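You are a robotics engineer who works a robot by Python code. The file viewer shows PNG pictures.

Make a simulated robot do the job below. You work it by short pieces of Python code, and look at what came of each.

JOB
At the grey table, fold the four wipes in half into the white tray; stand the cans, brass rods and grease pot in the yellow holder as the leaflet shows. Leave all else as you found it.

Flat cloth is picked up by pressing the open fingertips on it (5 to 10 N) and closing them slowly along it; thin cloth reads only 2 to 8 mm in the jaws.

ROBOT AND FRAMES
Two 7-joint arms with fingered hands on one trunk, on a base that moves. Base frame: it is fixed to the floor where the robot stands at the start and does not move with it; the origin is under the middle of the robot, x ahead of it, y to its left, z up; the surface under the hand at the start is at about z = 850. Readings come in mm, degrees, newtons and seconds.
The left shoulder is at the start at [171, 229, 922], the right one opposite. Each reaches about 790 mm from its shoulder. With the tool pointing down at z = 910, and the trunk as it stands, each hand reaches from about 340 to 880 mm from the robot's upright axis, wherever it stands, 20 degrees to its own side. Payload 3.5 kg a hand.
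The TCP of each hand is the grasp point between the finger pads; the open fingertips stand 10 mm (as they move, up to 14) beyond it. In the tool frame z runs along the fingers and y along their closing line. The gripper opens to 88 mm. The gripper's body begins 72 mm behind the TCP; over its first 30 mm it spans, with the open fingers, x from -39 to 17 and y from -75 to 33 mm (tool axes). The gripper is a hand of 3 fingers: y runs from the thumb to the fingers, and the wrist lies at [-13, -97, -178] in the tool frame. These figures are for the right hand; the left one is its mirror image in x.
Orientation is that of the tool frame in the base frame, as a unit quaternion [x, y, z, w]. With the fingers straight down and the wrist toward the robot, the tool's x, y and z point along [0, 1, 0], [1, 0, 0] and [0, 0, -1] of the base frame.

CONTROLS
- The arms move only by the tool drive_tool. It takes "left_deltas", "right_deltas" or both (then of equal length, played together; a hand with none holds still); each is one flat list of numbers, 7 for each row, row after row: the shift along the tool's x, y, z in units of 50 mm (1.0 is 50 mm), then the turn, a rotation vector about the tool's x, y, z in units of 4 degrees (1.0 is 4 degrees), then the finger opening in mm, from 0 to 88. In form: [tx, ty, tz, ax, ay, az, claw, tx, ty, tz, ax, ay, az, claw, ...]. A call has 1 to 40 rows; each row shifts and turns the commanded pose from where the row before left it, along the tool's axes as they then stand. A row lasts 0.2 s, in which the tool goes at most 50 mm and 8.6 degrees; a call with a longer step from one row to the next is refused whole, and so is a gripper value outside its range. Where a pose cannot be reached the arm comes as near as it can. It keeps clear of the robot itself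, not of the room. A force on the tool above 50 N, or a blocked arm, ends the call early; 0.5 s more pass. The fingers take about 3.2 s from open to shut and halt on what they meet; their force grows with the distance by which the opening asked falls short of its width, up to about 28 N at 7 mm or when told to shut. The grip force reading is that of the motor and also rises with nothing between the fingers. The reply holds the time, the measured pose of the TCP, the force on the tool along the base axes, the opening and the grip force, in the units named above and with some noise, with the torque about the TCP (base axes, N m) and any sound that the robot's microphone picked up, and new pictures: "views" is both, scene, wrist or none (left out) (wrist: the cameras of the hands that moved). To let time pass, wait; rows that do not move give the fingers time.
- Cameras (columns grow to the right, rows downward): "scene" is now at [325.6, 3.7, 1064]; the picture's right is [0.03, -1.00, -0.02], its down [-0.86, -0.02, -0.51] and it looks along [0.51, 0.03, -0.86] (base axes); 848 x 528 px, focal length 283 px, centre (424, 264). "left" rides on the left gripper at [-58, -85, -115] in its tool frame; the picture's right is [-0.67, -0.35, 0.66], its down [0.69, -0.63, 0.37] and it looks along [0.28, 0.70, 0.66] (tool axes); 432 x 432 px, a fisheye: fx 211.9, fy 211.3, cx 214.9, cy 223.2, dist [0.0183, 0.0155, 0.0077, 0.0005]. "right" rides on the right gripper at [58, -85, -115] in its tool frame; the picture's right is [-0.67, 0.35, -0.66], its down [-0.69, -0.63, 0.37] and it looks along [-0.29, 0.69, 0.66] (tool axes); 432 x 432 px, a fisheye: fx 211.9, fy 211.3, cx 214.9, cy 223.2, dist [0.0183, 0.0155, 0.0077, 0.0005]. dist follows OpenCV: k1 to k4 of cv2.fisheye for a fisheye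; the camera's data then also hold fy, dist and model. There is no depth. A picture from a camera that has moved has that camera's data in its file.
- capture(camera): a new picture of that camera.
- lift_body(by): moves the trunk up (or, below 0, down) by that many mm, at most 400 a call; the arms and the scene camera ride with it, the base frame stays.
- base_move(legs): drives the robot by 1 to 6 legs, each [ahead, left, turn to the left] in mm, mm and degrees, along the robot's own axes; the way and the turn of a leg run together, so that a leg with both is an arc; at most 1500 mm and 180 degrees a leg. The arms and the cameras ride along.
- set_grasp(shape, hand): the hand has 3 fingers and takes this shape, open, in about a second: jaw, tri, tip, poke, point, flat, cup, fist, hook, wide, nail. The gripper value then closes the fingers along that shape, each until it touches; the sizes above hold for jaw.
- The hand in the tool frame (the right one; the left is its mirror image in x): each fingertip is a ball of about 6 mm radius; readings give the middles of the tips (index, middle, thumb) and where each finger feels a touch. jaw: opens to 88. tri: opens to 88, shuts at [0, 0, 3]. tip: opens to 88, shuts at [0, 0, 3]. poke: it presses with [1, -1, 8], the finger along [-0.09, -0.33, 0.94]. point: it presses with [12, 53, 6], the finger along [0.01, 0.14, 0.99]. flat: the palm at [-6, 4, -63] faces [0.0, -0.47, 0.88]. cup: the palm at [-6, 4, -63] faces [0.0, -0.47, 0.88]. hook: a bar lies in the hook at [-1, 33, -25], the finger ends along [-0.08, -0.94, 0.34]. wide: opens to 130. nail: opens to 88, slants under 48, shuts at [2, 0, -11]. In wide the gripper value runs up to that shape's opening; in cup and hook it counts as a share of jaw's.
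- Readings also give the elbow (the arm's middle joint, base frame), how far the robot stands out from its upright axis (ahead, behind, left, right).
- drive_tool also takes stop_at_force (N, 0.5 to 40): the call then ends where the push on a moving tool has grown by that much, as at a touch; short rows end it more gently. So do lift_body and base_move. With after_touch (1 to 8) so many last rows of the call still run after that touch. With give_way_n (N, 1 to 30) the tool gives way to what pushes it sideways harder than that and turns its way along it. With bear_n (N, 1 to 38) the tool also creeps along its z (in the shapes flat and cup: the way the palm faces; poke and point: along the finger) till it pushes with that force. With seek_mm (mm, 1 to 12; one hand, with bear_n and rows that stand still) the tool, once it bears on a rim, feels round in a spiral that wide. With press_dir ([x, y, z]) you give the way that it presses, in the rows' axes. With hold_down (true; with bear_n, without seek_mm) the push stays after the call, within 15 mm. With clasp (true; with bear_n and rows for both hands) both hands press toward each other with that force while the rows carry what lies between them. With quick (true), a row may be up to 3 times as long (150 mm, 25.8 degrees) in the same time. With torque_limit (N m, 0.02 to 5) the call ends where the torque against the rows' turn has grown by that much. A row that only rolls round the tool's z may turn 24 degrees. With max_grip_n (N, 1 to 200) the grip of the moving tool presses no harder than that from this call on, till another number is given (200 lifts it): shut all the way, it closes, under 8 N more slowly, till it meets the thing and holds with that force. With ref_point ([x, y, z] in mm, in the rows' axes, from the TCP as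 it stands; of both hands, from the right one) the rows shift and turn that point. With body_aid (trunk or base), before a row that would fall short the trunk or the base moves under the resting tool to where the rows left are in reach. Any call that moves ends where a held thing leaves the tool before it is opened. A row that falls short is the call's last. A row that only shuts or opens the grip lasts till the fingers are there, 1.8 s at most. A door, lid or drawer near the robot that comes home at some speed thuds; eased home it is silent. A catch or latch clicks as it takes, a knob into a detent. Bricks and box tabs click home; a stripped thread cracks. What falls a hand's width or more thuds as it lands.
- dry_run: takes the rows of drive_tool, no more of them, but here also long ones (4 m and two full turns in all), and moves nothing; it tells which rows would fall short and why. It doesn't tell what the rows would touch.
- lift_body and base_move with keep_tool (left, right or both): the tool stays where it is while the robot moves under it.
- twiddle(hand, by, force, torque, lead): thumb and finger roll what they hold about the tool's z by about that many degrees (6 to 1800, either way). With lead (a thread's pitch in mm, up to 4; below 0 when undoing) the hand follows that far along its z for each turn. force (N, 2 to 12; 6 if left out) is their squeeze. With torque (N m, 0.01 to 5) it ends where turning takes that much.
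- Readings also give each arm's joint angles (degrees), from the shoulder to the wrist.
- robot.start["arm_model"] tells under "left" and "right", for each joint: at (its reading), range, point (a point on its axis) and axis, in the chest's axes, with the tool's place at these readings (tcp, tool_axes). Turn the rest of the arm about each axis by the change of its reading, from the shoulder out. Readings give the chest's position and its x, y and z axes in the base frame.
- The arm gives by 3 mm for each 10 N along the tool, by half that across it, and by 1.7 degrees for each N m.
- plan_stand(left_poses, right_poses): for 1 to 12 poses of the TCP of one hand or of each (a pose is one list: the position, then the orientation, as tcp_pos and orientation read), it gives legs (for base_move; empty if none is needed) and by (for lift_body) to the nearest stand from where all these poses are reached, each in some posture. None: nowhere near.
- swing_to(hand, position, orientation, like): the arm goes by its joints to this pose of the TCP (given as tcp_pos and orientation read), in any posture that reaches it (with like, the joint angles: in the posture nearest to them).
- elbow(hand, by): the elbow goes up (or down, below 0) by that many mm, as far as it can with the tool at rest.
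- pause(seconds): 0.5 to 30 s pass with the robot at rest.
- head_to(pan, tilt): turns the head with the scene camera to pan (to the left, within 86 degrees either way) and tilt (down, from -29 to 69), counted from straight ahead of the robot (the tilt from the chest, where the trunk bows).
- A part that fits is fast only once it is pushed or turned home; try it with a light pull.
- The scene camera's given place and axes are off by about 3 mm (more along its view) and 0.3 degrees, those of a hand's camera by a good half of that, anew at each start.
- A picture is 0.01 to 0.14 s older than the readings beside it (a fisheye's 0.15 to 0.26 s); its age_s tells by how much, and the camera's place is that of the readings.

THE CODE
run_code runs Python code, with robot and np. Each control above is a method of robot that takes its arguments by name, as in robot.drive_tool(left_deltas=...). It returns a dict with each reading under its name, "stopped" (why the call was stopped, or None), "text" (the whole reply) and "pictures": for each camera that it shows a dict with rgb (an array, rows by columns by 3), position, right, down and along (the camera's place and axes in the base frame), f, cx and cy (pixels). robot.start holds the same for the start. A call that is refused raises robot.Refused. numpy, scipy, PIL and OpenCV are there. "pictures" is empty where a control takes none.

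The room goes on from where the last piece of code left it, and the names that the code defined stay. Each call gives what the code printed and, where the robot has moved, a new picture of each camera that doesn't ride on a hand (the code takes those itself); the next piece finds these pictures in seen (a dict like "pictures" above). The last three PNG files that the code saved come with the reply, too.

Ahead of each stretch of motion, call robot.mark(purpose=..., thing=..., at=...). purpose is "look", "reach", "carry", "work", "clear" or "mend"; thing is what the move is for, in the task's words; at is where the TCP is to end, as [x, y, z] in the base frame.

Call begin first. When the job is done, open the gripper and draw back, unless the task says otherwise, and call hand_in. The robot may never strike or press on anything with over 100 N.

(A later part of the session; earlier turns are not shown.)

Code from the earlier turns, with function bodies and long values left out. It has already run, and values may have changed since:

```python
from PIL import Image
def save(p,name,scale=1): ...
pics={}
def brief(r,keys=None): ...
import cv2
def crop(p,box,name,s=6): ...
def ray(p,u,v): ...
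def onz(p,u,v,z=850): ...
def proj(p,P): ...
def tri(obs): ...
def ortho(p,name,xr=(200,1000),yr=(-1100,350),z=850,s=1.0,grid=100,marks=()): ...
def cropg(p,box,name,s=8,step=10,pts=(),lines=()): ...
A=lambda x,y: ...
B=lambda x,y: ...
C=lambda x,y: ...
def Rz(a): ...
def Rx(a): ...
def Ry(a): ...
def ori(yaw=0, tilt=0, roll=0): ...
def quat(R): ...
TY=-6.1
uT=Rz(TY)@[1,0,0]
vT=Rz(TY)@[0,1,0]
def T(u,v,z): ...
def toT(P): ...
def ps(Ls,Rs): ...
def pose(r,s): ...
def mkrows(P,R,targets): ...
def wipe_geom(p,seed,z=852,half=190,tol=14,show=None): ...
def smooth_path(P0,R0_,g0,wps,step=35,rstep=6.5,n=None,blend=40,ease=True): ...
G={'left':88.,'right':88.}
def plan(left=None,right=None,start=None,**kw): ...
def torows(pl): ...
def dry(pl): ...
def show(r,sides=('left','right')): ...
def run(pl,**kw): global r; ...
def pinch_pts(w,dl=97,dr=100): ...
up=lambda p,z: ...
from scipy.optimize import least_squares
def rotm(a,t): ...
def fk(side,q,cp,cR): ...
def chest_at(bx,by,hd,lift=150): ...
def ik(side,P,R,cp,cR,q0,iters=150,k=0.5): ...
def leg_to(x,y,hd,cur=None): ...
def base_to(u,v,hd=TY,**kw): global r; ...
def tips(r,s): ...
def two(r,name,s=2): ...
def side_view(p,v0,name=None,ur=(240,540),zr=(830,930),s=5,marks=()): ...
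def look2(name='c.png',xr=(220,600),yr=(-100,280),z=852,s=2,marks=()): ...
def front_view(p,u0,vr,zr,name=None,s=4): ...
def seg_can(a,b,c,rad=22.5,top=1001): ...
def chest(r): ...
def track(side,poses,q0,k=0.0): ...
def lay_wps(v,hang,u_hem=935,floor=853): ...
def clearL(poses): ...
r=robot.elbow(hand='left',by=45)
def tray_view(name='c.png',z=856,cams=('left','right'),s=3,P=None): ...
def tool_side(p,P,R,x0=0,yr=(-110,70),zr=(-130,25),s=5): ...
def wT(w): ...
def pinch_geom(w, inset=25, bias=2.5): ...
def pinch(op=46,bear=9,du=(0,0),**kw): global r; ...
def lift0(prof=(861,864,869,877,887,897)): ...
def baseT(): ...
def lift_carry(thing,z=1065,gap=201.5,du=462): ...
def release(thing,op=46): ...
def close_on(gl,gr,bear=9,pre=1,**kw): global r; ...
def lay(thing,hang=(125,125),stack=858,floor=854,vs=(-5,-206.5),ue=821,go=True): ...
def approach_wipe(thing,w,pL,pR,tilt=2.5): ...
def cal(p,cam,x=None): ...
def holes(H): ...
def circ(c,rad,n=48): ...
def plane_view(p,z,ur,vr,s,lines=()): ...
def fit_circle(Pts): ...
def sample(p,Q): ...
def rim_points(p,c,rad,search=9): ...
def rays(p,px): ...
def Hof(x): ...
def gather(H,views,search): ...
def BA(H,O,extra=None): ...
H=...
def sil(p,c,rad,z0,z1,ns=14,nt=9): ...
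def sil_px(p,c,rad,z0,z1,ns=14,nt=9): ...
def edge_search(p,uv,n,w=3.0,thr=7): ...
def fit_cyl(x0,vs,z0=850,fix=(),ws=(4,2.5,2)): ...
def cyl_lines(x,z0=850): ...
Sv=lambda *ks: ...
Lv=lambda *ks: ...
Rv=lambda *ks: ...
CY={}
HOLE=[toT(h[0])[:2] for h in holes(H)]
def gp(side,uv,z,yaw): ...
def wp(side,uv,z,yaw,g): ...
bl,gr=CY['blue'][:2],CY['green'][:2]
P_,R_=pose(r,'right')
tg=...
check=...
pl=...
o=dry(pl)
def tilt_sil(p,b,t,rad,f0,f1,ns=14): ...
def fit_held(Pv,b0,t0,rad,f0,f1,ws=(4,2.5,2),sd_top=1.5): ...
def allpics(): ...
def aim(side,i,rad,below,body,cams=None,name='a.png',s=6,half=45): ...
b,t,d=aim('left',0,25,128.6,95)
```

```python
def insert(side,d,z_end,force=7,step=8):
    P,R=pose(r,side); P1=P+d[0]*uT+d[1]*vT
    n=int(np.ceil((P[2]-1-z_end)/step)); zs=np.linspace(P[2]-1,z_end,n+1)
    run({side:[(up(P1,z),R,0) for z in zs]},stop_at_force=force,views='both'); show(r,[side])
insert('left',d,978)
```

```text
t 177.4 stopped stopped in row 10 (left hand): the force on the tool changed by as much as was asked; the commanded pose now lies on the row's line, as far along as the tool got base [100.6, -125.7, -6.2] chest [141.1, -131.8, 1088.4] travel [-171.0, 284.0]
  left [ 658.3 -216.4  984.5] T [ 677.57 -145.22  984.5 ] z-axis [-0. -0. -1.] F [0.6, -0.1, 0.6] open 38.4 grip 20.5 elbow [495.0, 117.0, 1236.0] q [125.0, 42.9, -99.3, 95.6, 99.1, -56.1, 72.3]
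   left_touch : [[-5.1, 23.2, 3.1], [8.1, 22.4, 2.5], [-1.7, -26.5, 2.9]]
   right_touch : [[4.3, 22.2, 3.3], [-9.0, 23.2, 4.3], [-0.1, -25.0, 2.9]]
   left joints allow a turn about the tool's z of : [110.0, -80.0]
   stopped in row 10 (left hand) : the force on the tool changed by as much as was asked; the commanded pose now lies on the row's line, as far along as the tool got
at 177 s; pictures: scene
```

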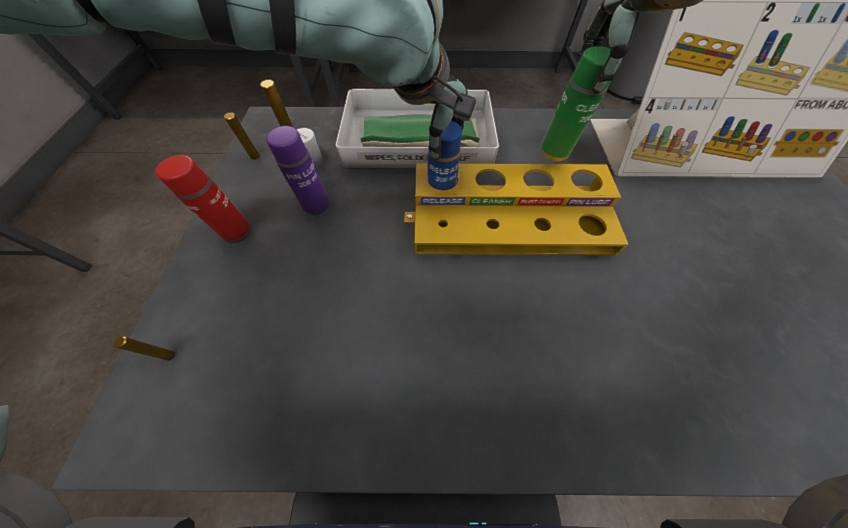

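```python
def open_here(side,g,thing):
    P,R=pose(r,side); robot.mark(purpose="clear",thing=thing,at=up(P,P[2]+55).tolist())
    run({side:[(P,R,g)]}); return pose(r,side)
P,R=open_here('left',66,"blue can (RELEASE)")
rd=CY['red'][:2]
pl=plan(left=[(up(P,1045),R,70),wp('left',rd,1048,-35,74),wp('left',rd,978,-35,74)],right=[wp('right',(715,-340),1064,0,0),wp('right',HOLE[1],1064,0,0),wp('right',HOLE[1],1047,0,0)],step=32,blend=22)
o=dry(pl)
if 'every row' in o['text']:
    robot.mark(purpose="carry",thing="green can (CLEANER); left hand reaches for the red can",at=gp('right',HOLE[1],984,0)[0].tolist())
    run(pl,views='both'); show(r)
    Image.fromarray(check('left','red',box=(120,170,320,390))).save('b.png')
    b,t,d=aim('right',1,25,128.7,95)
```

```text
DRY 18 rows: every row is in reach
t 183.4 stopped None base [100.6, -125.7, -6.2] chest [140.1, -129.7, 1090.0] travel [-171.0, 284.0]
  left [623.8 161.3 977.4] T [603.13 226.67 977.4 ] z-axis [-0. -0. -1.] F [-0.4, 1.4, 0.7] open 73.2 grip 0.1 elbow [305.0, 373.0, 1190.0] q [106.3, 106.4, -94.2, 115.0, 124.7, -52.9, 4.7]
  right [ 648.5 -300.4 1047.3] T [ 676.75 -229.79 1047.3 ] z-axis [ 0. -0. -1.] F [0.2, 0.8, 0.3] open 38.2 grip 19.8 elbow [380.0, -537.0, 1248.0] q [124.9, 62.8, -92.4, 106.7, -123.4, 83.3, -129.5]
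   right_touch : [[4.5, 22.8, 2.9], [-8.3, 22.6, 3.9], [-0.3, -25.8, 2.2]]
   left joints allow a turn about the tool's z of : [40.0, -110.0]
   right joints allow a turn about the tool's z of : [140.0, -30.0]
foot [ 676.61 -229.41  918.6 ] top [ 671.91 -229.84 1047.3 ] r 25.05 inliers 0.79 57 | hole [ 676.61 -231.4   912.42] | hole - foot [ 0.01 -1.99]
   scene foot [ 678.32 -230.6 ] 0.88 rim seen at (array([ 676.24, -231.26]), np.float64(27.0), 30)
   right foot [ 675.91 -228.76] 0.8 rim seen at (array([ 677.12, -232.55]), np.float64(27.3), 32)
at 183 s; pictures: scene, b.png, a.png
```

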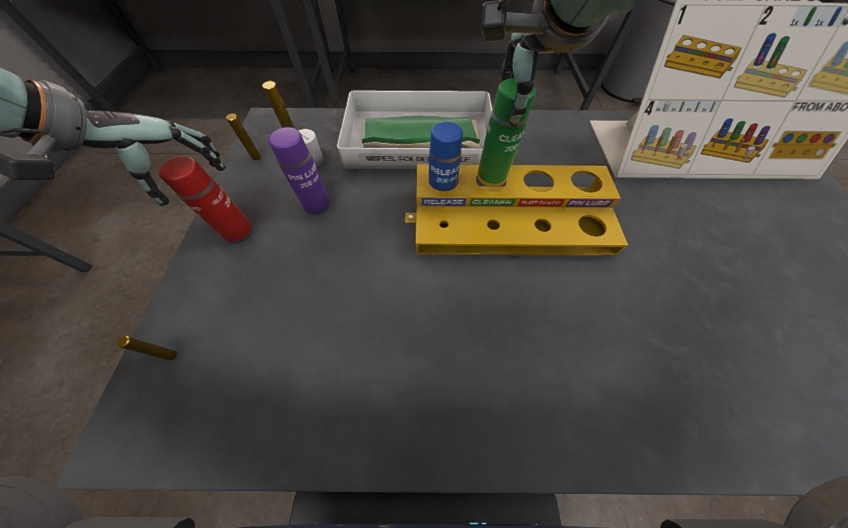

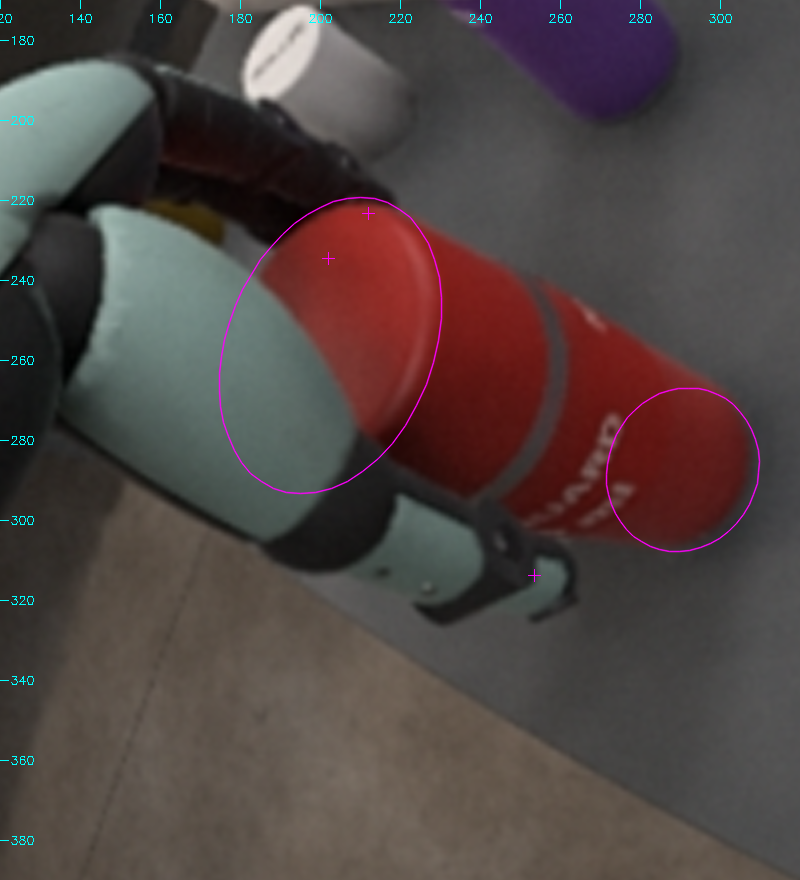

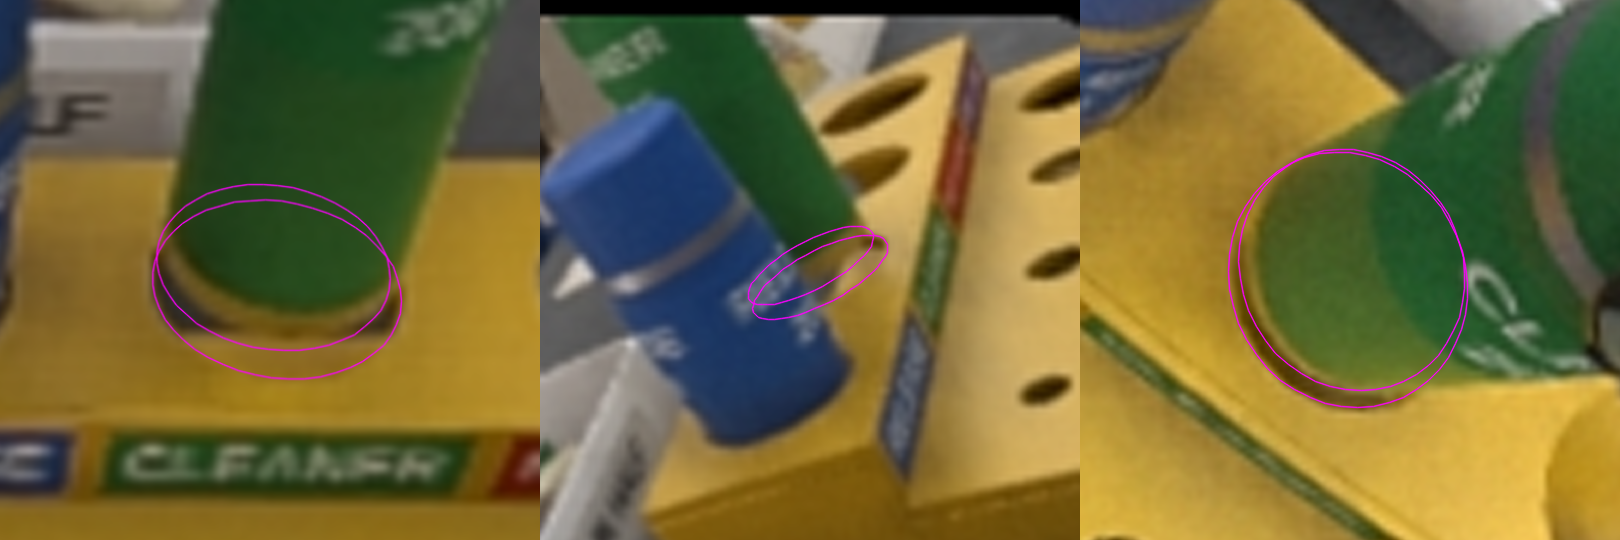

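```python
def insert(side,d,z_end,force=7,step=8,other=None):
    P,R=pose(r,side); P1=P+d[0]*uT+d[1]*vT
    n=int(np.ceil((P[2]-1-z_end)/step)); zs=np.linspace(P[2]-1,z_end,n+1)
    pl={side:[(up(P1,z),R,0) for z in zs]}
    if other: pl[other[0]]=[other[1]]*len(zs)
    run(pl,stop_at_force=force,views='both'); show(r)
insert('right',(-0.5,-2.0),978,other=('left',wp('left',rd,978,-35,0)))
Image.fromarray(check('left','red',box=(120,170,320,390))).save('b.png')
```

```text
t 187.0 stopped stopped in row 10 (right hand): the force on the tool changed by as much as was asked; the commanded pose now lies on the row's line, as far along as the tool got base [100.6, -125.7, -6.2] chest [139.8, -129.6, 1090.0] travel [-171.0, 284.0]
  left [623.9 161.3 978.6] T [603.23 226.68 978.6 ] z-axis [-0.    0.01 -1.  ] F [-0.8, 1.7, 2.0] open 40.1 grip 14.8 elbow [306.0, 372.0, 1190.0] q [106.6, 106.3, -94.0, 115.1, 123.8, -53.5, 6.2]
  right [ 647.5 -302.5  984.5] T [ 675.98 -231.98  984.5 ] z-axis [ 0. -0. -1.] F [1.6, 1.3, 2.5] open 38.2 grip 20.4 elbow [392.0, -542.0, 1220.0] q [118.3, 61.9, -94.5, 110.6, -130.6, 78.9, -121.4]
   left_touch : [[-4.9, 22.9, 3.7], [8.3, 22.8, 4.1], [0.4, -25.2, 2.5]]
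   right_touch : [[3.9, 24.0, 2.5], [-7.6, 22.3, 4.0], [-0.1, -25.4, 3.6]]
   left joints allow a turn about the tool's z of : [50.0, -110.0]
   right joints allow a turn about the tool's z of : [310.0, -40.0]
   stopped in row 10 (right hand) : the force on the tool changed by as much as was asked; the commanded pose now lies on the row's line, as far along as the tool got
at 187 s; pictures: scene, b.png
```

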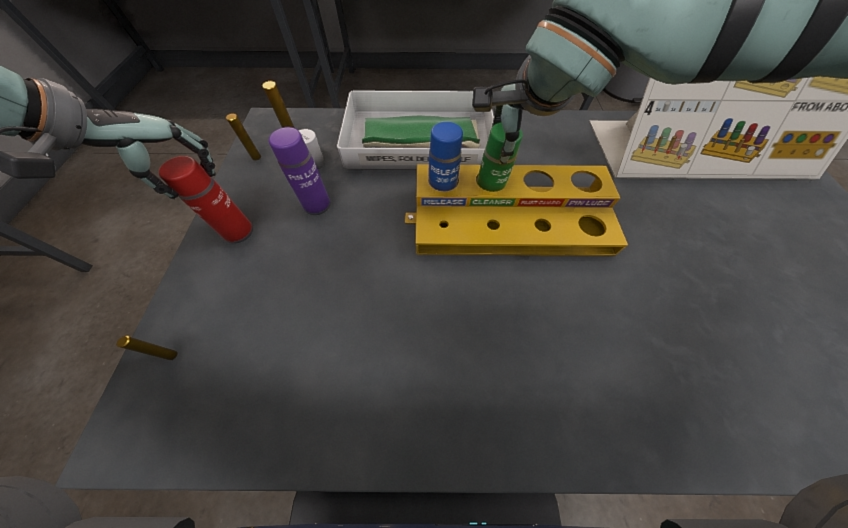

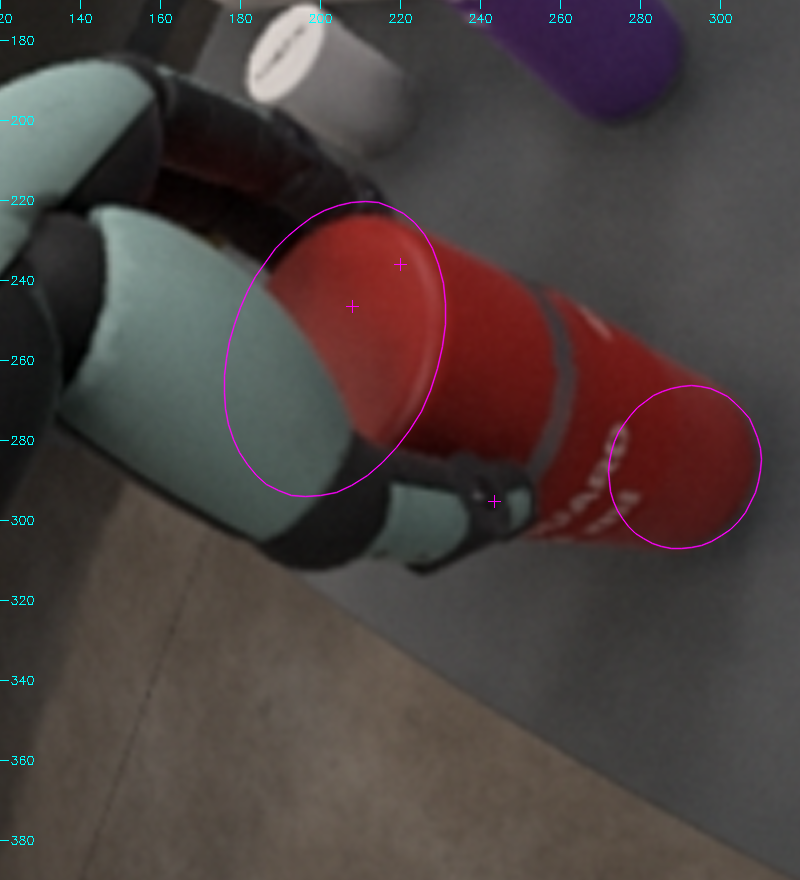

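```python
q0=[125,43,-99,90,99,-56,72]
for ub,vb in((113.5,-114),(120,-140),(120,-160),(120,-180)):
    b_=T(ub,vb,0); cp,cR=chest_at(b_[0],b_[1],-6.2); cp=cp+3*uT
    out=[]
    for nm,w_ in (('h4 hover',wp('left',HOLE[3],1062,-55,0)),('h3',wp('left',HOLE[2],1062,-40,0)),('rodL',wp('left',CY['rodL'][:2],946,10,0)),('rodL up',wp('left',CY['rodL'][:2],1000,10,0)),('rodM',wp('left',CY['rodM'][:2],935,10,0)),('r4',wp('left',HOLE[7],905,-70,0)),('r1',wp('left',HOLE[4],920,-70,0)),('rodS',wp('left',CY['rodS'][:2],918,-20,0))):
        q,e,mg,pts=ik('left',w_[0],w_[1],cp,cR,q0,iters=80); out.append(f"{nm}: e{e:.0f} elb{q[3]:.0f} m{mg.min():.0f}(j{mg.argmin()+1})")
    print((ub,vb),' | '.join(out))
```

```text
(113.5, -114) h4 hover: e25 elb18 m14(j2) | h3: e0 elb51 m34(j2) | rodL: e0 elb30 m28(j4) | rodL up: e0 elb23 m21(j4) | rodM: e0 elb70 m52(j3) | r4: e0 elb49 m20(j2) | r1: e0 elb106 m38(j4) | rodS: e55 elb144 m0(j2)
(120, -140) h4 hover: e3 elb11 m9(j4) | h3: e0 elb62 m41(j2) | rodL: e0 elb32 m30(j4) | rodL up: e0 elb27 m25(j4) | rodM: e0 elb70 m52(j3) | r4: e0 elb62 m27(j2) | r1: e0 elb110 m34(j4) | rodS: e26 elb144 m0(j2)
(120, -160) h4 hover: e0 elb32 m23(j2) | h3: e0 elb67 m45(j2) | rodL: e0 elb28 m26(j4) | rodL up: e0 elb20 m18(j4) | rodM: e0 elb67 m53(j3) | r4: e0 elb68 m31(j2) | r1: e0 elb112 m32(j4) | rodS: e39 elb144 m0(j2)
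(120, -180) h4 hover: e0 elb43 m30(j2) | h3: e0 elb72 m47(j1) | rodL: e0 elb20 m18(j4) | rodL up: e2 elb11 m9(j4) | rodM: e0 elb64 m53(j3) | r4: e0 elb74 m36(j2) | r1: e0 elb113 m31(j4) | rodS: e42 elb141 m0(j2)
at 187 s; pictures: none, as the robot has not moved
```

```python
P,R=open_here('right',66,"green can (CLEANER)")
pl=plan(left=[wp('left',rd,1030,-35,0),wp('left',(590,215),1064,-35,0)],right=[(up(P,1048),R,66),(T(560,-545,1070),ori(TY-10),66)],step=36,blend=22)
o=dry(pl)
if 'every row' in o['text']:
    run(pl); show(r)
    robot.mark(purpose="carry",thing="red can (RUST GUARD)",at=gp('left',HOLE[2],984,-40)[0].tolist())
    base_to(119,-160)
    pl=plan(left=[wp('left',(575,60),1064,-35,0),wp('left',(580,-300),1064,-40,0),wp('left',HOLE[2],1064,-40,0),wp('left',HOLE[2],1047,-40,0)],step=32,blend=45)
    o=dry(pl)
    print('gap to cans',[round(min(np.linalg.norm(toT(p[0])[:2]-c_) for p in pl['left'])-50) for c_ in (HOLE[0],HOLE[1],CY['purple'][:2])])
    if 'every row' in o['text'] and r['stopped'] is None:
        run(pl,views='both'); show(r)
        b,t,d=aim('left',2,25,128.6,95)
```

```text
DRY 14 rows: every row is in reach
t 192.1 stopped None base [100.6, -125.7, -6.2] chest [138.9, -130.5, 1090.1] travel [-171.0, 284.0]
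  left [ 608.4  149.7 1064.4] T [ 589.05  213.5  1064.4 ] z-axis [-0.    0.01 -1.  ] F [-1.0, 2.1, -1.9] open 38.2 grip 20.0 elbow [299.0, 371.0, 1200.0] q [113.9, 107.2, -85.6, 113.5, 134.1, -70.8, 14.7]
  right [ 499.9 -602.1 1069.9] T [ 561.05 -545.57 1069.9 ] z-axis [-0. -0. -1.] F [1.5, 1.5, -1.6] open 66.7 grip 0.2 elbow [130.0, -656.0, 1184.0] q [121.0, 118.9, -90.4, 119.1, -114.6, 84.4, -167.3]
   left_touch : [[-5.2, 22.9, 3.9], [8.2, 22.1, 3.1], [-1.5, -24.9, 3.0]]
   left joints allow a turn about the tool's z of : [40.0, -130.0]
   right joints allow a turn about the tool's z of : [340.0, 0.0]
base now T [ 121.39 -160.91] -6.0 stopped None
DRY 21 rows: every row is in reach
gap to cans [50, 35, 36]
t 198.9 stopped None base [103.6, -172.7, -5.9] chest [140.7, -178.7, 1090.5] travel [-171.0, 284.0]
  left [ 637.6 -385.  1047. ] T [ 674.9  -315.07 1047.  ] z-axis [ 0.   -0.01 -1.  ] F [0.0, 0.6, 0.8] open 37.9 grip 19.8 elbow [494.0, -27.0, 1219.0] q [124.0, 23.6, -83.1, 71.1, 110.1, -68.9, 58.2]
  right [ 502.4 -647.6 1070.1] T [ 568.37 -590.55 1070.1 ] z-axis [-0. -0. -1.] F [-0.1, 0.4, -0.1] open 66.7 grip 0.1 elbow [132.0, -702.0, 1185.0] q [121.0, 118.9, -90.2, 119.4, -114.7, 84.7, -167.1]
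   left_touch : [[-4.3, 23.0, 3.5], [7.7, 22.8, 2.8], [-0.5, -24.8, 3.9]]
   left joints allow a turn about the tool's z of : [60.0, -40.0]
foot [ 675.99 -316.51  918.4 ] top [ 675.36 -313.46 1047.  ] r 25.38 inliers 0.82 57 | hole [ 676.15 -316.26  912.42] | hole - foot [0.16 0.25]
   scene foot [ 678.55 -317.14] 0.94 rim seen at (array([ 675.47, -316.03]), np.float64(26.8), 35)
   left foot [ 675.65 -316.64] 0.77 rim seen at (array([ 676.14, -315.36]), np.float64(27.2), 36)
at 199 s; pictures: scene, a.png
```

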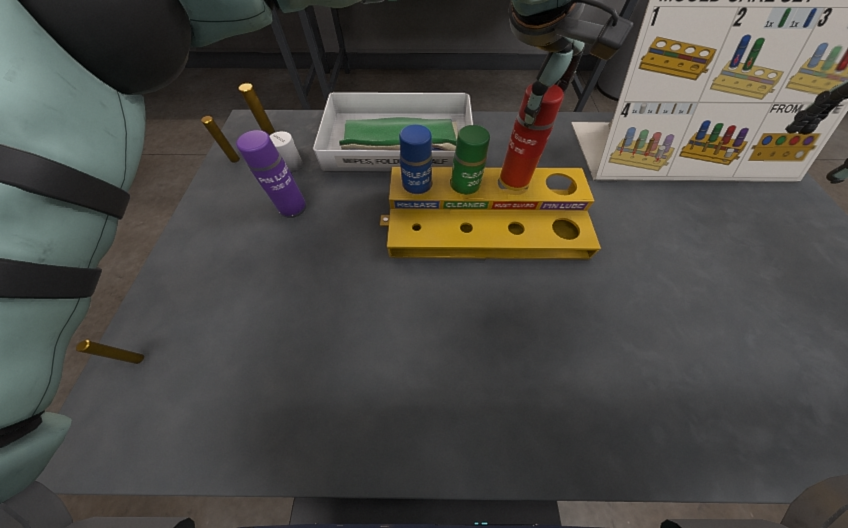

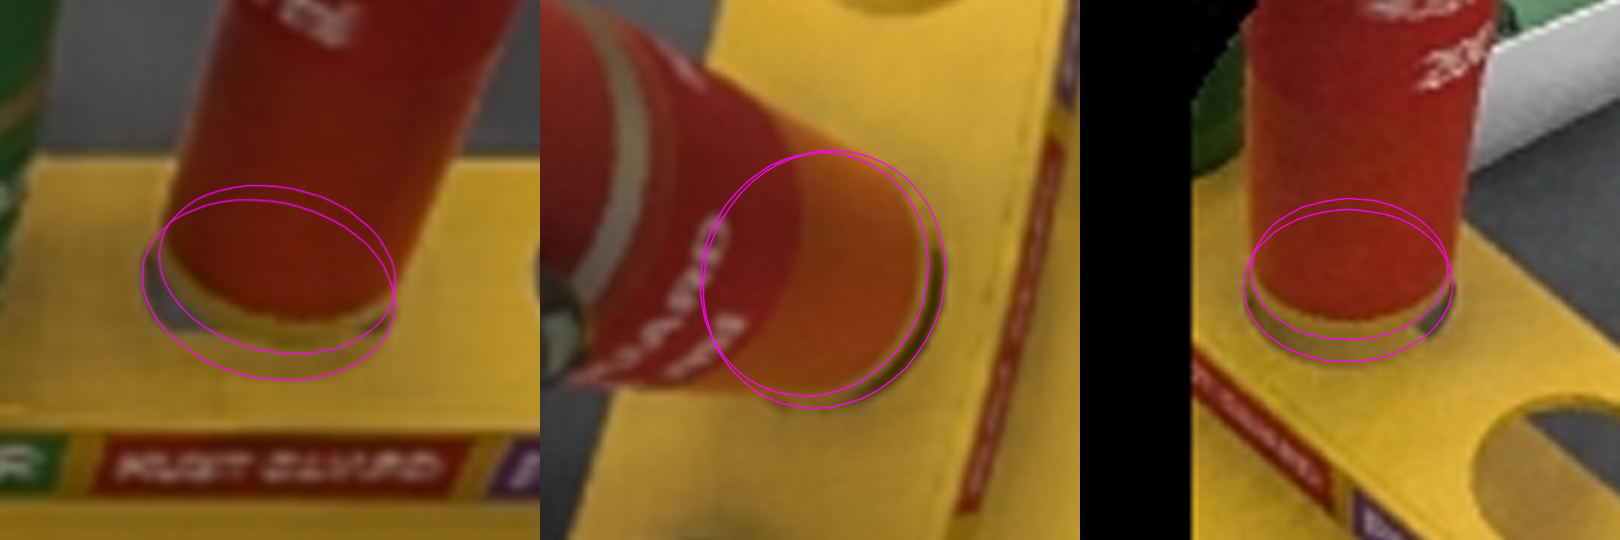

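```python
insert('left',(0,0.6),978)
pu=CY['purple'][:2]
if pose(r,'left')[0][2]<988:
    P,R=open_here('left',66,"red can (RUST GUARD)")
    pl=plan(left=[(up(P,1048),R,70),wp('left',pu,1048,-45,74),wp('left',pu,978,-45,74)],step=36,blend=22)
    o=dry(pl)
    if 'every row' in o['text']:
        robot.mark(purpose="reach",thing="purple can (PIN LUBE)",at=pl['left'][-1][0].tolist())
        run(pl,views='both'); show(r,['left']); pics['left16']=r['pictures']['left']
        Image.fromarray(check('left','purple',box=(120,120,330,390),extra=[l for k in('pot','rodM','rodL') for l in cyl_lines(CY[k])])).save('b.png')
```

```text
t 202.6 stopped stopped in row 10 (left hand): the force on the tool changed by as much as was asked; the commanded pose now lies on the row's line, as far along as the tool got base [103.6, -172.7, -5.9] chest [140.3, -178.8, 1090.4] travel [-171.0, 283.0]
  left [ 637.  -385.1  985. ] T [ 674.32 -315.23  985.  ] z-axis [ 0. -0. -1.] F [-0.8, -1.7, 0.4] open 37.9 grip 19.8 elbow [505.0, -25.0, 1189.0] q [118.7, 22.6, -86.0, 75.1, 101.2, -63.3, 61.9]
  right [ 502.2 -647.7 1070. ] T [ 568.18 -590.67 1070.  ] z-axis [-0. -0. -1.] F [1.8, -0.1, 0.4] open 66.7 grip 0.1 elbow [132.0, -702.0, 1185.0] q [121.0, 118.9, -90.2, 119.4, -114.7, 84.7, -167.1]
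   left_touch : [[-5.5, 22.4, 4.1], [7.9, 22.5, 3.0], [0.4, -24.7, 3.3]]
   left joints allow a turn about the tool's z of : [70.0, -40.0]
   stopped in row 10 (left hand) : the force on the tool changed by as much as was asked; the commanded pose now lies on the row's line, as far along as the tool got
DRY 18 rows: every row is in reach
t 208.9 stopped None base [103.6, -172.7, -5.9] chest [140.2, -176.9, 1090.6] travel [-171.0, 283.0]
  left [675.   24.5 978.5] T [668.57  96.09 978.5 ] z-axis [-0.  0. -1.] F [-0.5, 0.7, 1.1] open 74.4 grip 0.0 elbow [398.0, 289.0, 1164.0] q [93.1, 86.6, -74.2, 104.3, 123.2, -59.7, 7.6]
   left joints allow a turn about the tool's z of : [60.0, -150.0]
at 209 s; pictures: scene, b.png
```

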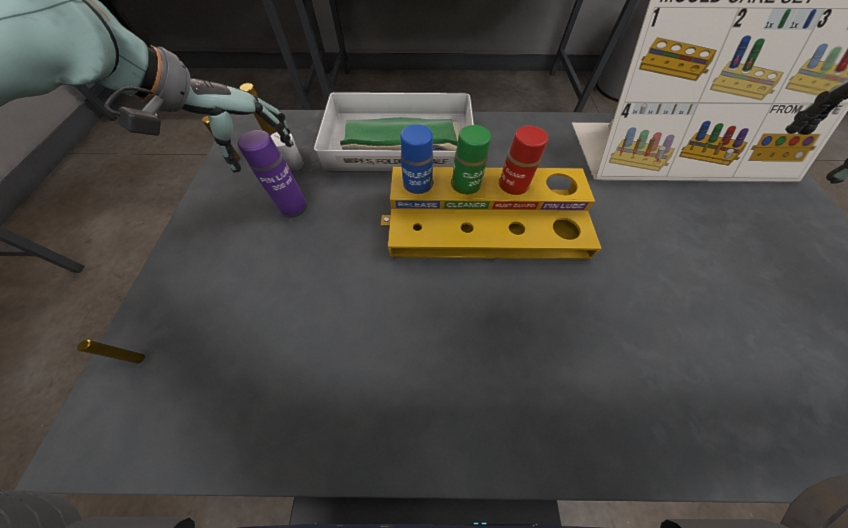

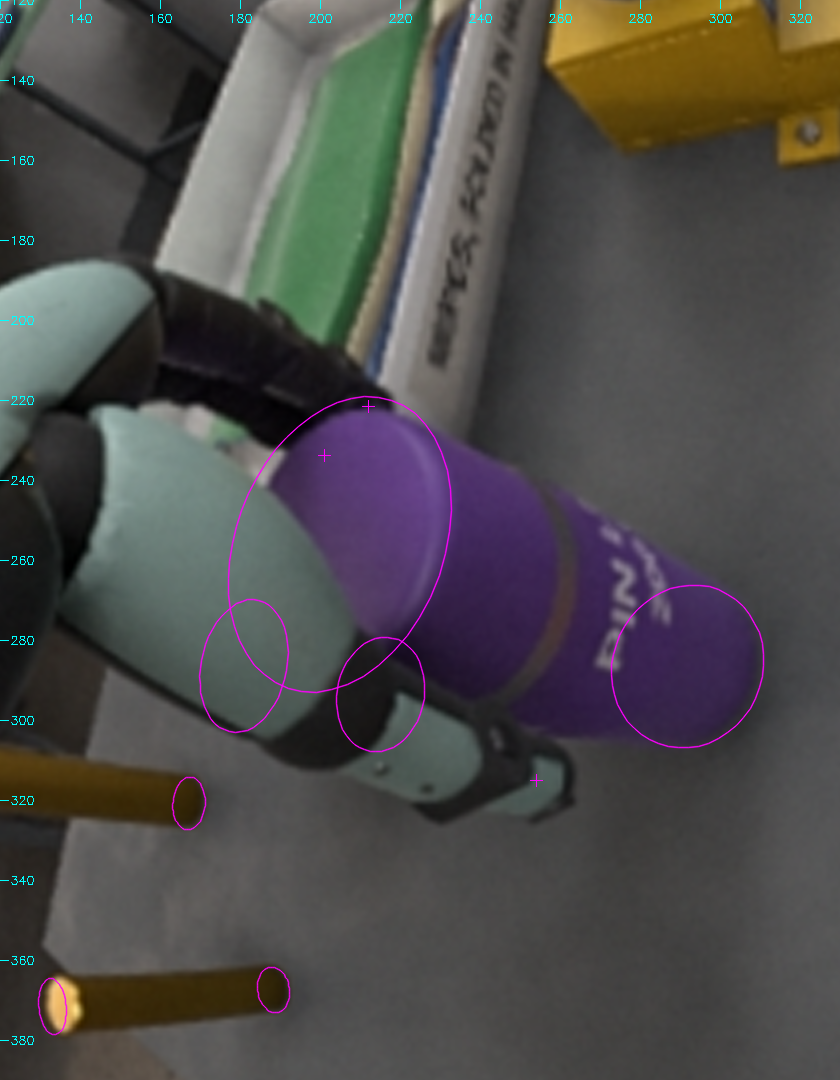

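```python
run({'left':[wp('left',pu,978,-45,0)]*2}); show(r,['left'])
if r['left_finger_force']>10 and r['left_opening']>30:
    robot.mark(purpose="carry",thing="purple can (PIN LUBE)",at=gp('left',HOLE[3],984,-55)[0].tolist())
    pl=plan(left=[wp('left',pu,1040,-45,0),wp('left',(640,40),1064,-45,0),wp('left',(580,-100),1064,-48,0),wp('left',(580,-392),1064,-55,0),wp('left',HOLE[3],1060,-55,0),wp('left',HOLE[3],1047,-55,0)],step=32,blend=45)
    o=dry(pl)
    print('gap to cans',[round(min(np.linalg.norm(toT(p[0])[:2]-c_) for p in pl['left'])-50) for c_ in HOLE[:3]])
    if 'every row' in o['text']:
        run(pl,views='both'); show(r,['left'])
        b,t,d=aim('left',3,25,128.6,95)
```

```text
t 209.8 stopped None base [103.6, -172.7, -5.9] chest [140.2, -176.9, 1090.6] travel [-171.0, 283.0]
  left [674.3  24.  978.3] T [667.93  95.52 978.3 ] z-axis [-0.  0. -1.] F [-0.1, 1.3, 1.1] open 56.4 grip 0.1 elbow [397.0, 289.0, 1164.0] q [93.1, 86.7, -74.2, 104.5, 123.0, -59.6, 7.8]
   left joints allow a turn about the tool's z of : [60.0, -150.0]
at 210 s; pictures: scene
```

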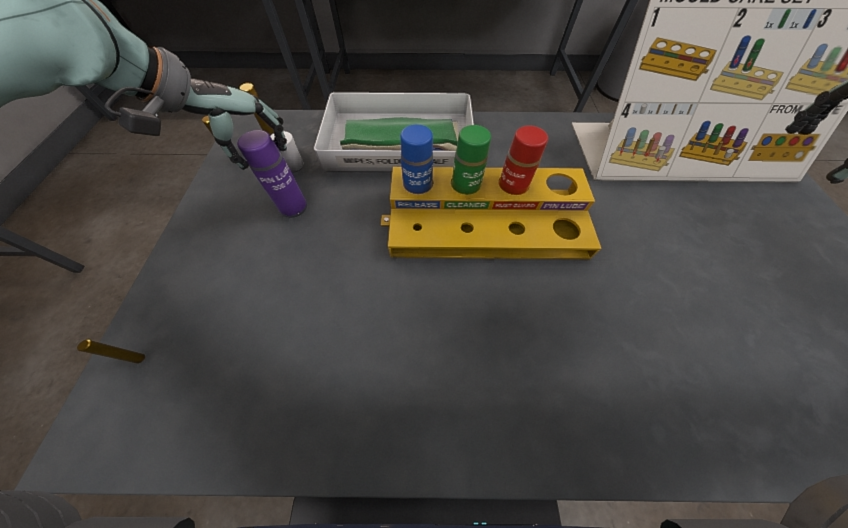

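```python
def still(side,g,n=3,**kw):
    global r
    r=robot.drive_tool(**{side+'_deltas':[0,0,0,0,0,0,float(g)]*n},**kw); G[side]=g
still('left',0,3); show(r,['left'])
if r['left_finger_force']>10 and r['left_opening']>30:
    robot.mark(purpose="carry",thing="purple can (PIN LUBE)",at=gp('left',HOLE[3],984,-55)[0].tolist())
    pl=plan(left=[wp('left',pu,1040,-45,0),wp('left',(640,40),1064,-45,0),wp('left',(580,-100),1064,-48,0),wp('left',(580,-392),1064,-55,0),wp('left',HOLE[3],1060,-55,0),wp('left',HOLE[3],1047,-55,0)],step=32,blend=45)
    o=dry(pl)
    print('gap to cans',[round(min(np.linalg.norm(toT(p[0])[:2]-c_) for p in pl['left'])-50) for c_ in HOLE[:3]])
    if 'every row' in o['text']:
        run(pl,views='both'); show(r,['left'])
        b,t,d=aim('left',3,25,128.6,95)
```

```text
t 211.1 stopped None base [103.6, -172.7, -5.9] chest [140.1, -176.9, 1090.6] travel [-171.0, 283.0]
  left [674.1  23.9 978.4] T [667.74  95.4  978.4 ] z-axis [-0.  0. -1.] F [0.0, 1.1, 1.3] open 39.6 grip 20.4 elbow [397.0, 289.0, 1164.0] q [93.1, 86.6, -74.2, 104.5, 123.1, -59.7, 7.8]
   left_mean force : [0.0, 1.11, 1.21]
   left_touch : [[-3.8, 22.0, 2.3], [9.2, 22.0, 2.6], [-0.5, -26.0, 3.0]]
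   right_mean force : [2.31, -0.17, -1.59]
   left joints allow a turn about the tool's z of : [60.0, -150.0]
DRY 24 rows: left hand would fall short: row 23 (row 23: the arm would meet the robot's body; short by 18.0 mm and 0.0 degrees; no clear posture reaches the last pose from here; it does with the base 100.0 mm ahead and 0.0 to the left; it does with the tool turned by [-4.0, -14.0, 0.0] degrees about the base axes; with body_aid the robot looks for a place from which the rows are in reach)
gap to cans [49, 48, 35]
at 211 s; pictures: scene
```

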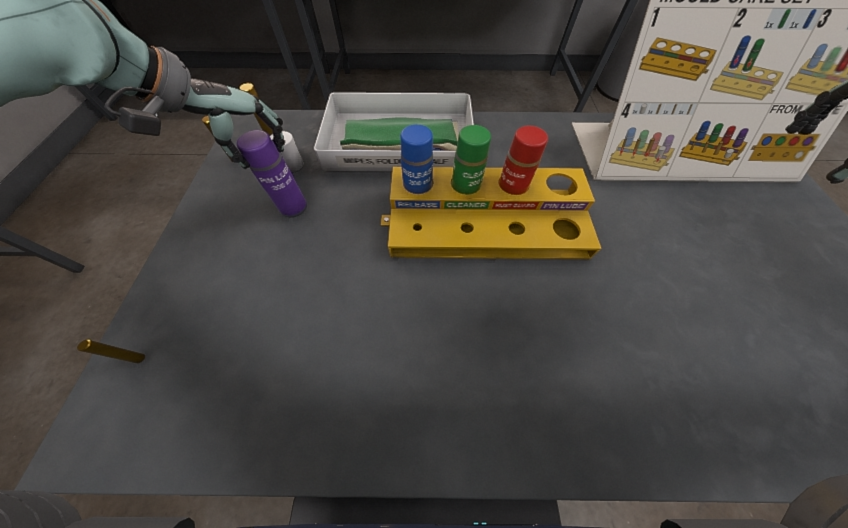

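```python
def purple_path(y,zc=1060):
    return [wp('left',pu,1040,-45,0),wp('left',(640,40),zc,-45,0),wp('left',(580,-100),zc,(-45+y)/2,0),wp('left',(580,-392),zc,y,0),wp('left',HOLE[3],zc-5,y,0),wp('left',HOLE[3],1047,y,0)]
for y in (-30,-45,-55,-65,-75):
    print(y); o=dry(plan(left=purple_path(y)+[wp('left',HOLE[3],984,y,0)],step=32,blend=45))
```

```text
-30
DRY 26 rows: left hand would fall short: row 22, 23 (row 22: the arm would meet the robot's body; short by 21.0 mm and 0.0 degrees; no clear posture reaches the last pose from here; it does with the base 100.0 mm ahead and 0.0 to the left; it does with the tool turned by [2.0, -15.0, 0.0] degrees about the base axes; with body_aid the robot looks for a place from which the rows are in reach)
-45
DRY 26 rows: left hand would fall short: row 22, 23 (row 22: the arm would meet the robot's body; short by 4.0 mm and 0.0 degrees; another posture of the arm reaches the last pose; with body_aid the robot looks for a place from which the rows are in reach)
-55
DRY 26 rows: left hand would fall short: row 23 (row 23: the arm would meet the robot's body; short by 15.0 mm and 0.0 degrees; another posture of the arm reaches the last pose; with body_aid the robot looks for a place from which the rows are in reach)
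-65
DRY 26 rows: left hand would fall short: row 23 (row 23: the arm would meet the robot's body; short by 18.0 mm and 0.0 degrees; another posture of the arm reaches the last pose; with body_aid the robot looks for a place from which the rows are in reach)
-75
DRY 26 rows: left hand would fall short: row 22, 23 (row 22: the arm would meet the robot's body; short by 5.0 mm and 0.0 degrees; no clear posture reaches the last pose from here; it does with the base 100.0 mm ahead and 0.0 to the left; it does with the tool turned by [-9.0, -12.0, 0.0] degrees about the base axes; with body_aid the robot looks for a place from which the rows are in reach)
at 211 s; pictures: scene
```

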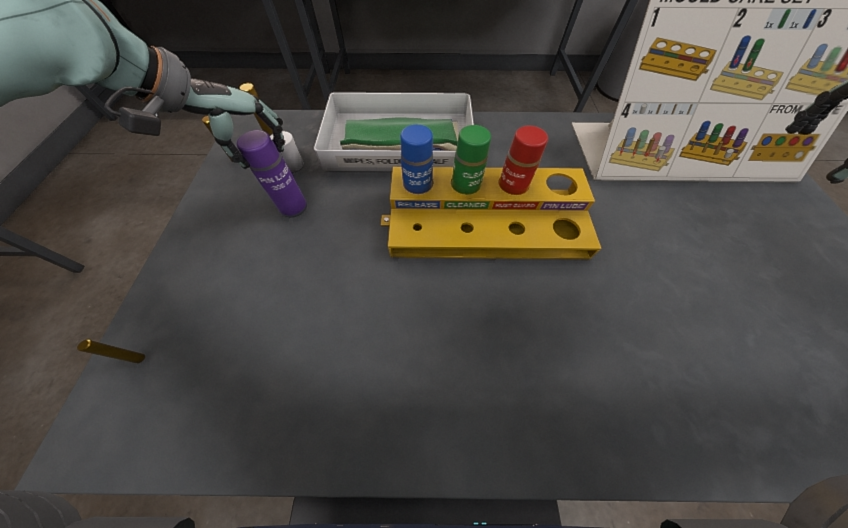

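```python
bv0=toT([*r['robot x, y, heading'][:2],0])[1]; print(bv0)
def emu(bv,ws,step=45):
    dv=bv0-bv
    W=[wp('left',(w[0][0],w[0][1]+dv),w[1],w[2],0) for w in ws]
    pl=plan(left=W,step=step,blend=20)
    if len(pl['left'])>40: pl=plan(left=W,n=40,blend=20)
    o=robot.dry_run(**torows(pl)); t=' | '.join(l for l in o['text'].split('\n') if 'fingertips' not in l)
    return len(pl['left']),('OK' if 'every row' in t else t[:170])
for bv in(-185,-210,-235,-260):
    print('base v',bv)
    print('  h3',emu(bv,[((640,40),1060,-45),((580,-100),1060,-50),((580,-392),1060,-55),(HOLE[3],1055,-55),(HOLE[3],984,-55)]))
    for y in(-60,-75):
        print('  h7',y,emu(bv,[((640,40),1060,-45),((560,-100),1040,y),((560,-392),1020,y),(HOLE[7],990,y),(HOLE[7],908,y)]))
    print('  h6',emu(bv,[((640,40),1060,-45),((560,-100),1060,-70),((560,-310),1050,-70),(HOLE[6],1010,-70),(HOLE[6],952,-70)]))
    print('  rodL',emu(bv,[((760,140),1060,0),(CY['rodL'][:2],1010,18),(CY['rodL'][:2],948,18)]))
    print('  rodM',emu(bv,[((760,140),1060,0),(CY['rodM'][:2],1010,20),(CY['rodM'][:2],933,20)]))
```

```text
-160.71320516137064
base v -185
  h3 (18, 'OK')
  h7 -60 (18, 'OK')
  h7 -75 (19, 'OK')
  h6 (16, 'OK')
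  rodL (14, 'OK')
  rodM (14, 'OK')
base v -210
  h3 (18, 'OK')
  h7 -60 (17, 'OK')
  h7 -75 (18, 'OK')
  h6 (15, 'OK')
  rodL (14, 'left hand would fall short: row 12 (row 12: the arm is stretched; short by 12.0 mm and 1.0 degrees; the last pose is in reach with the trunk moved by -50.0 mm; with body_')
  rodM (14, 'OK')
base v -235
  h3 (18, 'OK')
  h7 -60 (17, 'OK')
  h7 -75 (18, 'OK')
  h6 (15, 'OK')
  rodL (14, 'left hand would fall short: row 12 (row 12: the arm is stretched; short by 24.0 mm and 2.0 degrees; the last pose is in reach with the trunk moved by -50.0 mm; with body_')
  rodM (14, 'OK')
base v -260
  h3 (18, 'OK')
  h7 -60 (18, 'OK')
  h7 -75 (19, 'OK')
  h6 (16, 'OK')
  rodL (14, 'left hand would fall short: row 12 (row 12: the arm is stretched; short by 35.0 mm and 3.0 degrees; the last pose is in reach with the trunk moved by -50.0 mm; with body_')
  rodM (14, 'OK')
at 211 s; pictures: scene
```

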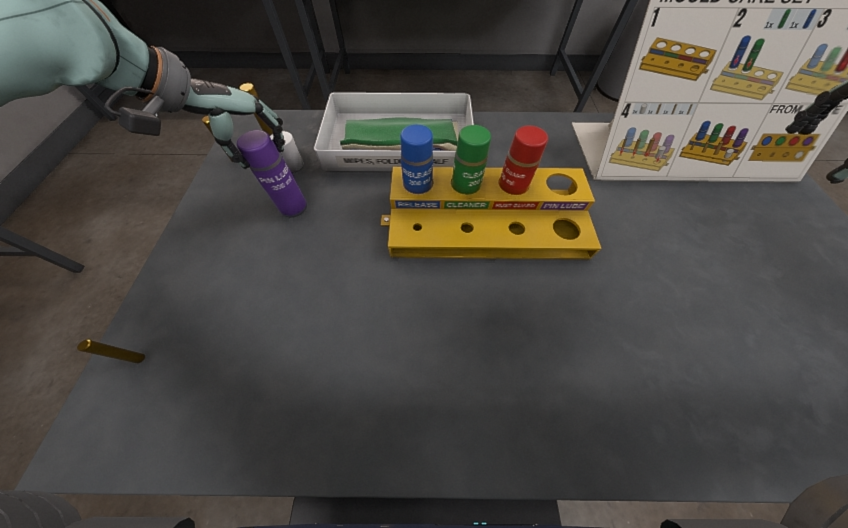

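```python
def emu(bv,ws,step=30,blend=35,du=0):
    dv=bv0-bv
    W=[wp('left',(w[0][0]-du,w[0][1]+dv),w[1],w[2],0) for w in ws]
    pl=plan(left=W,step=step,blend=blend)
    if len(pl['left'])>40: pl=plan(left=W,n=40,blend=blend)
    o=robot.dry_run(**torows(pl)); t=' | '.join(l for l in o['text'].split('\n') if 'fingertips' not in l)
    return len(pl['left']),('OK' if 'every row' in t else t[28:150])
for bv in(bv0,-172,-180,-188,-195):
    print('base v',bv)
    for y in(-45,-55):
        print('  h3',y,emu(bv,[(pu,1035,-45),((640,40),1050,-45),((590,-100),1050,-50),((595,-375),1050,y),(HOLE[3],1049,y),(HOLE[3],984,y)]))
    for y in(-60,-70):
        print('  h7',y,emu(bv,[((640,40),1040,-45),((560,-100),1040,y),((570,-380),1010,y),(HOLE[7],960,y),(HOLE[7],908,y)]))
    print('  h6',emu(bv,[((640,40),1060,-45),((570,-100),1060,-70),((585,-310),1040,-70),(HOLE[6],1000,-70),(HOLE[6],952,-70)]))
    for y in(10,18):
        print('  rodL',y,emu(bv,[((760,140),1060,0),(CY['rodL'][:2],1000,y),(CY['rodL'][:2],948,y),(CY['rodL'][:2],1000,y)]))
```

```text
base v -160.71320516137064
  h3 -45 (26, 'OK')
  h3 -55 (26, 'OK')
  h7 -60 (24, 'OK')
  h7 -70 (24, 'OK')
  h6 (21, 'OK')
  rodL 10 (18, 'OK')
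  rodL 18 (18, 'OK')
base v -172
  h3 -45 (26, 'OK')
  h3 -55 (26, 'OK')
  h7 -60 (24, 'OK')
  h7 -70 (24, 'OK')
  h6 (21, 'OK')
  rodL 10 (18, 'OK')
  rodL 18 (18, 'OK')
base v -180
  h3 -45 (26, 'OK')
  h3 -55 (26, 'OK')
  h7 -60 (24, 'OK')
  h7 -70 (24, 'OK')
  h6 (21, 'OK')
  rodL 10 (18, 'OK')
  rodL 18 (18, 'OK')
base v -188
  h3 -45 (26, 'OK')
  h3 -55 (26, 'OK')
  h7 -60 (23, 'OK')
  h7 -70 (23, 'OK')
  h6 (21, 'OK')
  rodL 10 (18, 'row 17 (row 17: the arm is stretched; short by 11.0 mm and 0.0 degrees; the last pose is in reach with the trunk moved by ')
  rodL 18 (18, 'OK')
base v -195
  h3 -45 (26, 'OK')
  h3 -55 (26, 'OK')
  h7 -60 (23, 'OK')
  h7 -70 (23, 'OK')
  h6 (21, 'OK')
  rodL 10 (18, 'row 14, 18 (row 14: the arm is stretched; short by 8.0 mm and 0.0 degrees; the last pose is in reach with the trunk moved ')
  rodL 18 (18, 'row 17 (row 17: the arm is stretched; short by 10.0 mm and 0.0 degrees; the last pose is in reach with the trunk moved by ')
at 211 s; pictures: scene
```

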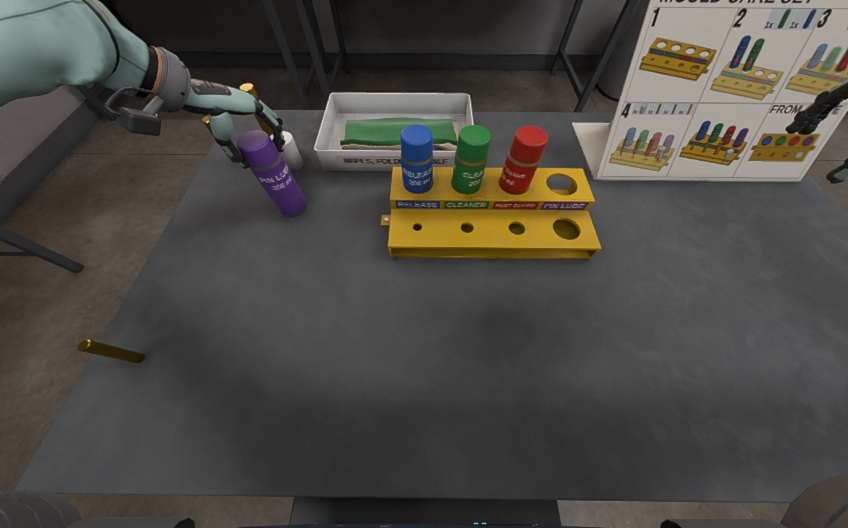

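```python
y=-50
ws=[wp('left',pu,1030,-45,0),wp('left',(640,40),1052,-45,0),wp('left',(590,-100),1052,-48,0),wp('left',(595,-375),1052,y,0),wp('left',HOLE[3],1049,y,0),wp('left',HOLE[3],1047,y,0)]
pl=plan(left=ws,step=30,blend=35); o=dry(pl)
if 'every row' in o['text']:
    robot.mark(purpose="carry",thing="purple can (PIN LUBE)",at=ws[-1][0].tolist())
    run(pl,views='both'); show(r)
    b,t,d=aim('left',3,25,128.6,95)
```

```text
DRY 23 rows: left hand would fall short: row 22, 23 (row 22: the arm would meet the robot's body; short by 4.0 mm and 0.0 degrees; no clear posture reaches the last pose from here; it does with the base 100.0 mm ahead and 0.0 to the left; it does with the tool turned by [-3.0, -15.0, 0.0] degrees about the base axes; with body_aid the robot looks for a place from which the rows are in reach)
at 211 s; pictures: scene
```

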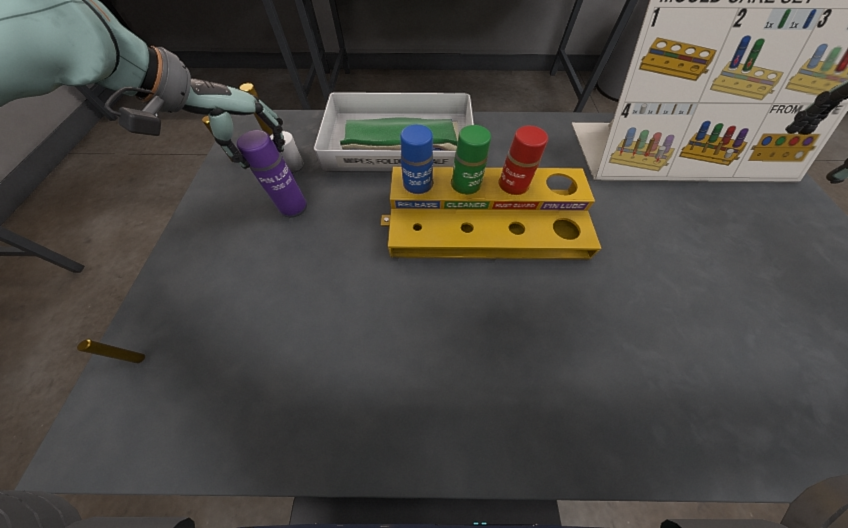

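```python
ws=[wp('left',pu,1030,-45,0),wp('left',(640,40),1052,-45,0),wp('left',(595,-60),1052,-47,0)]
pl=plan(left=ws,step=30,blend=35); o=dry(pl)
if 'every row' in o['text']:
    robot.mark(purpose="carry",thing="purple can (PIN LUBE)",at=gp('left',HOLE[3],984.5,-50)[0].tolist())
    run(pl); show(r,['left'])
    base_to(121,-181); show(r)
    y=-50
    ws=[wp('left',(592,-200),1052,-48,0),wp('left',(595,-375),1052,y,0),wp('left',HOLE[3],1049,y,0),wp('left',HOLE[3],1047,y,0)]
    pl=plan(left=ws,step=30,blend=35); o=dry(pl)
```

```text
DRY 10 rows: every row is in reach
t 213.8 stopped None base [103.6, -172.7, -5.9] chest [140.5, -177.4, 1090.3] travel [-171.0, 283.0]
  left [ 585.  -124.  1052.1] T [ 594.86  -61.13 1052.1 ] z-axis [-0. -0. -1.] F [-1.2, 2.1, -1.7] open 38.9 grip 19.5 elbow [437.9, 233.0, 1211.0] q [112.3, 74.9, -74.9, 119.7, 115.9, -68.2, 46.4]
   left_touch : [[-4.5, 22.0, 2.8], [7.8, 22.4, 2.7], [1.2, -25.5, 3.0]]
   left joints allow a turn about the tool's z of : [70.0, -130.0]
base now T [ 121.84 -181.18] -6.1 stopped None
t 215.2 stopped None base [101.9, -193.1, -6.1] chest [138.2, -198.8, 1090.3] travel [-171.0, 284.0]
  left [ 582.2 -146.6 1052. ] T [ 594.48  -83.9  1052.  ] z-axis [-0. -0. -1.] F [0.0, 1.0, -1.8] open 38.9 grip 19.9 elbow [437.0, 213.0, 1211.0] q [112.3, 74.9, -74.8, 119.8, 115.8, -68.2, 46.6]
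  right [ 498.6 -669.9 1069.5] T [ 566.96 -613.12 1069.5 ] z-axis [-0. -0. -1.] F [-0.2, -0.3, -0.7] open 66.7 grip 0.0 elbow [128.0, -722.0, 1184.0] q [121.0, 119.0, -90.3, 119.2, -114.6, 84.5, -167.3]
   left_touch : [[-6.1, 21.6, 3.2], [7.9, 21.8, 2.6], [0.9, -26.3, 3.2]]
DRY 15 rows: every row is in reach
at 215 s; pictures: scene
```

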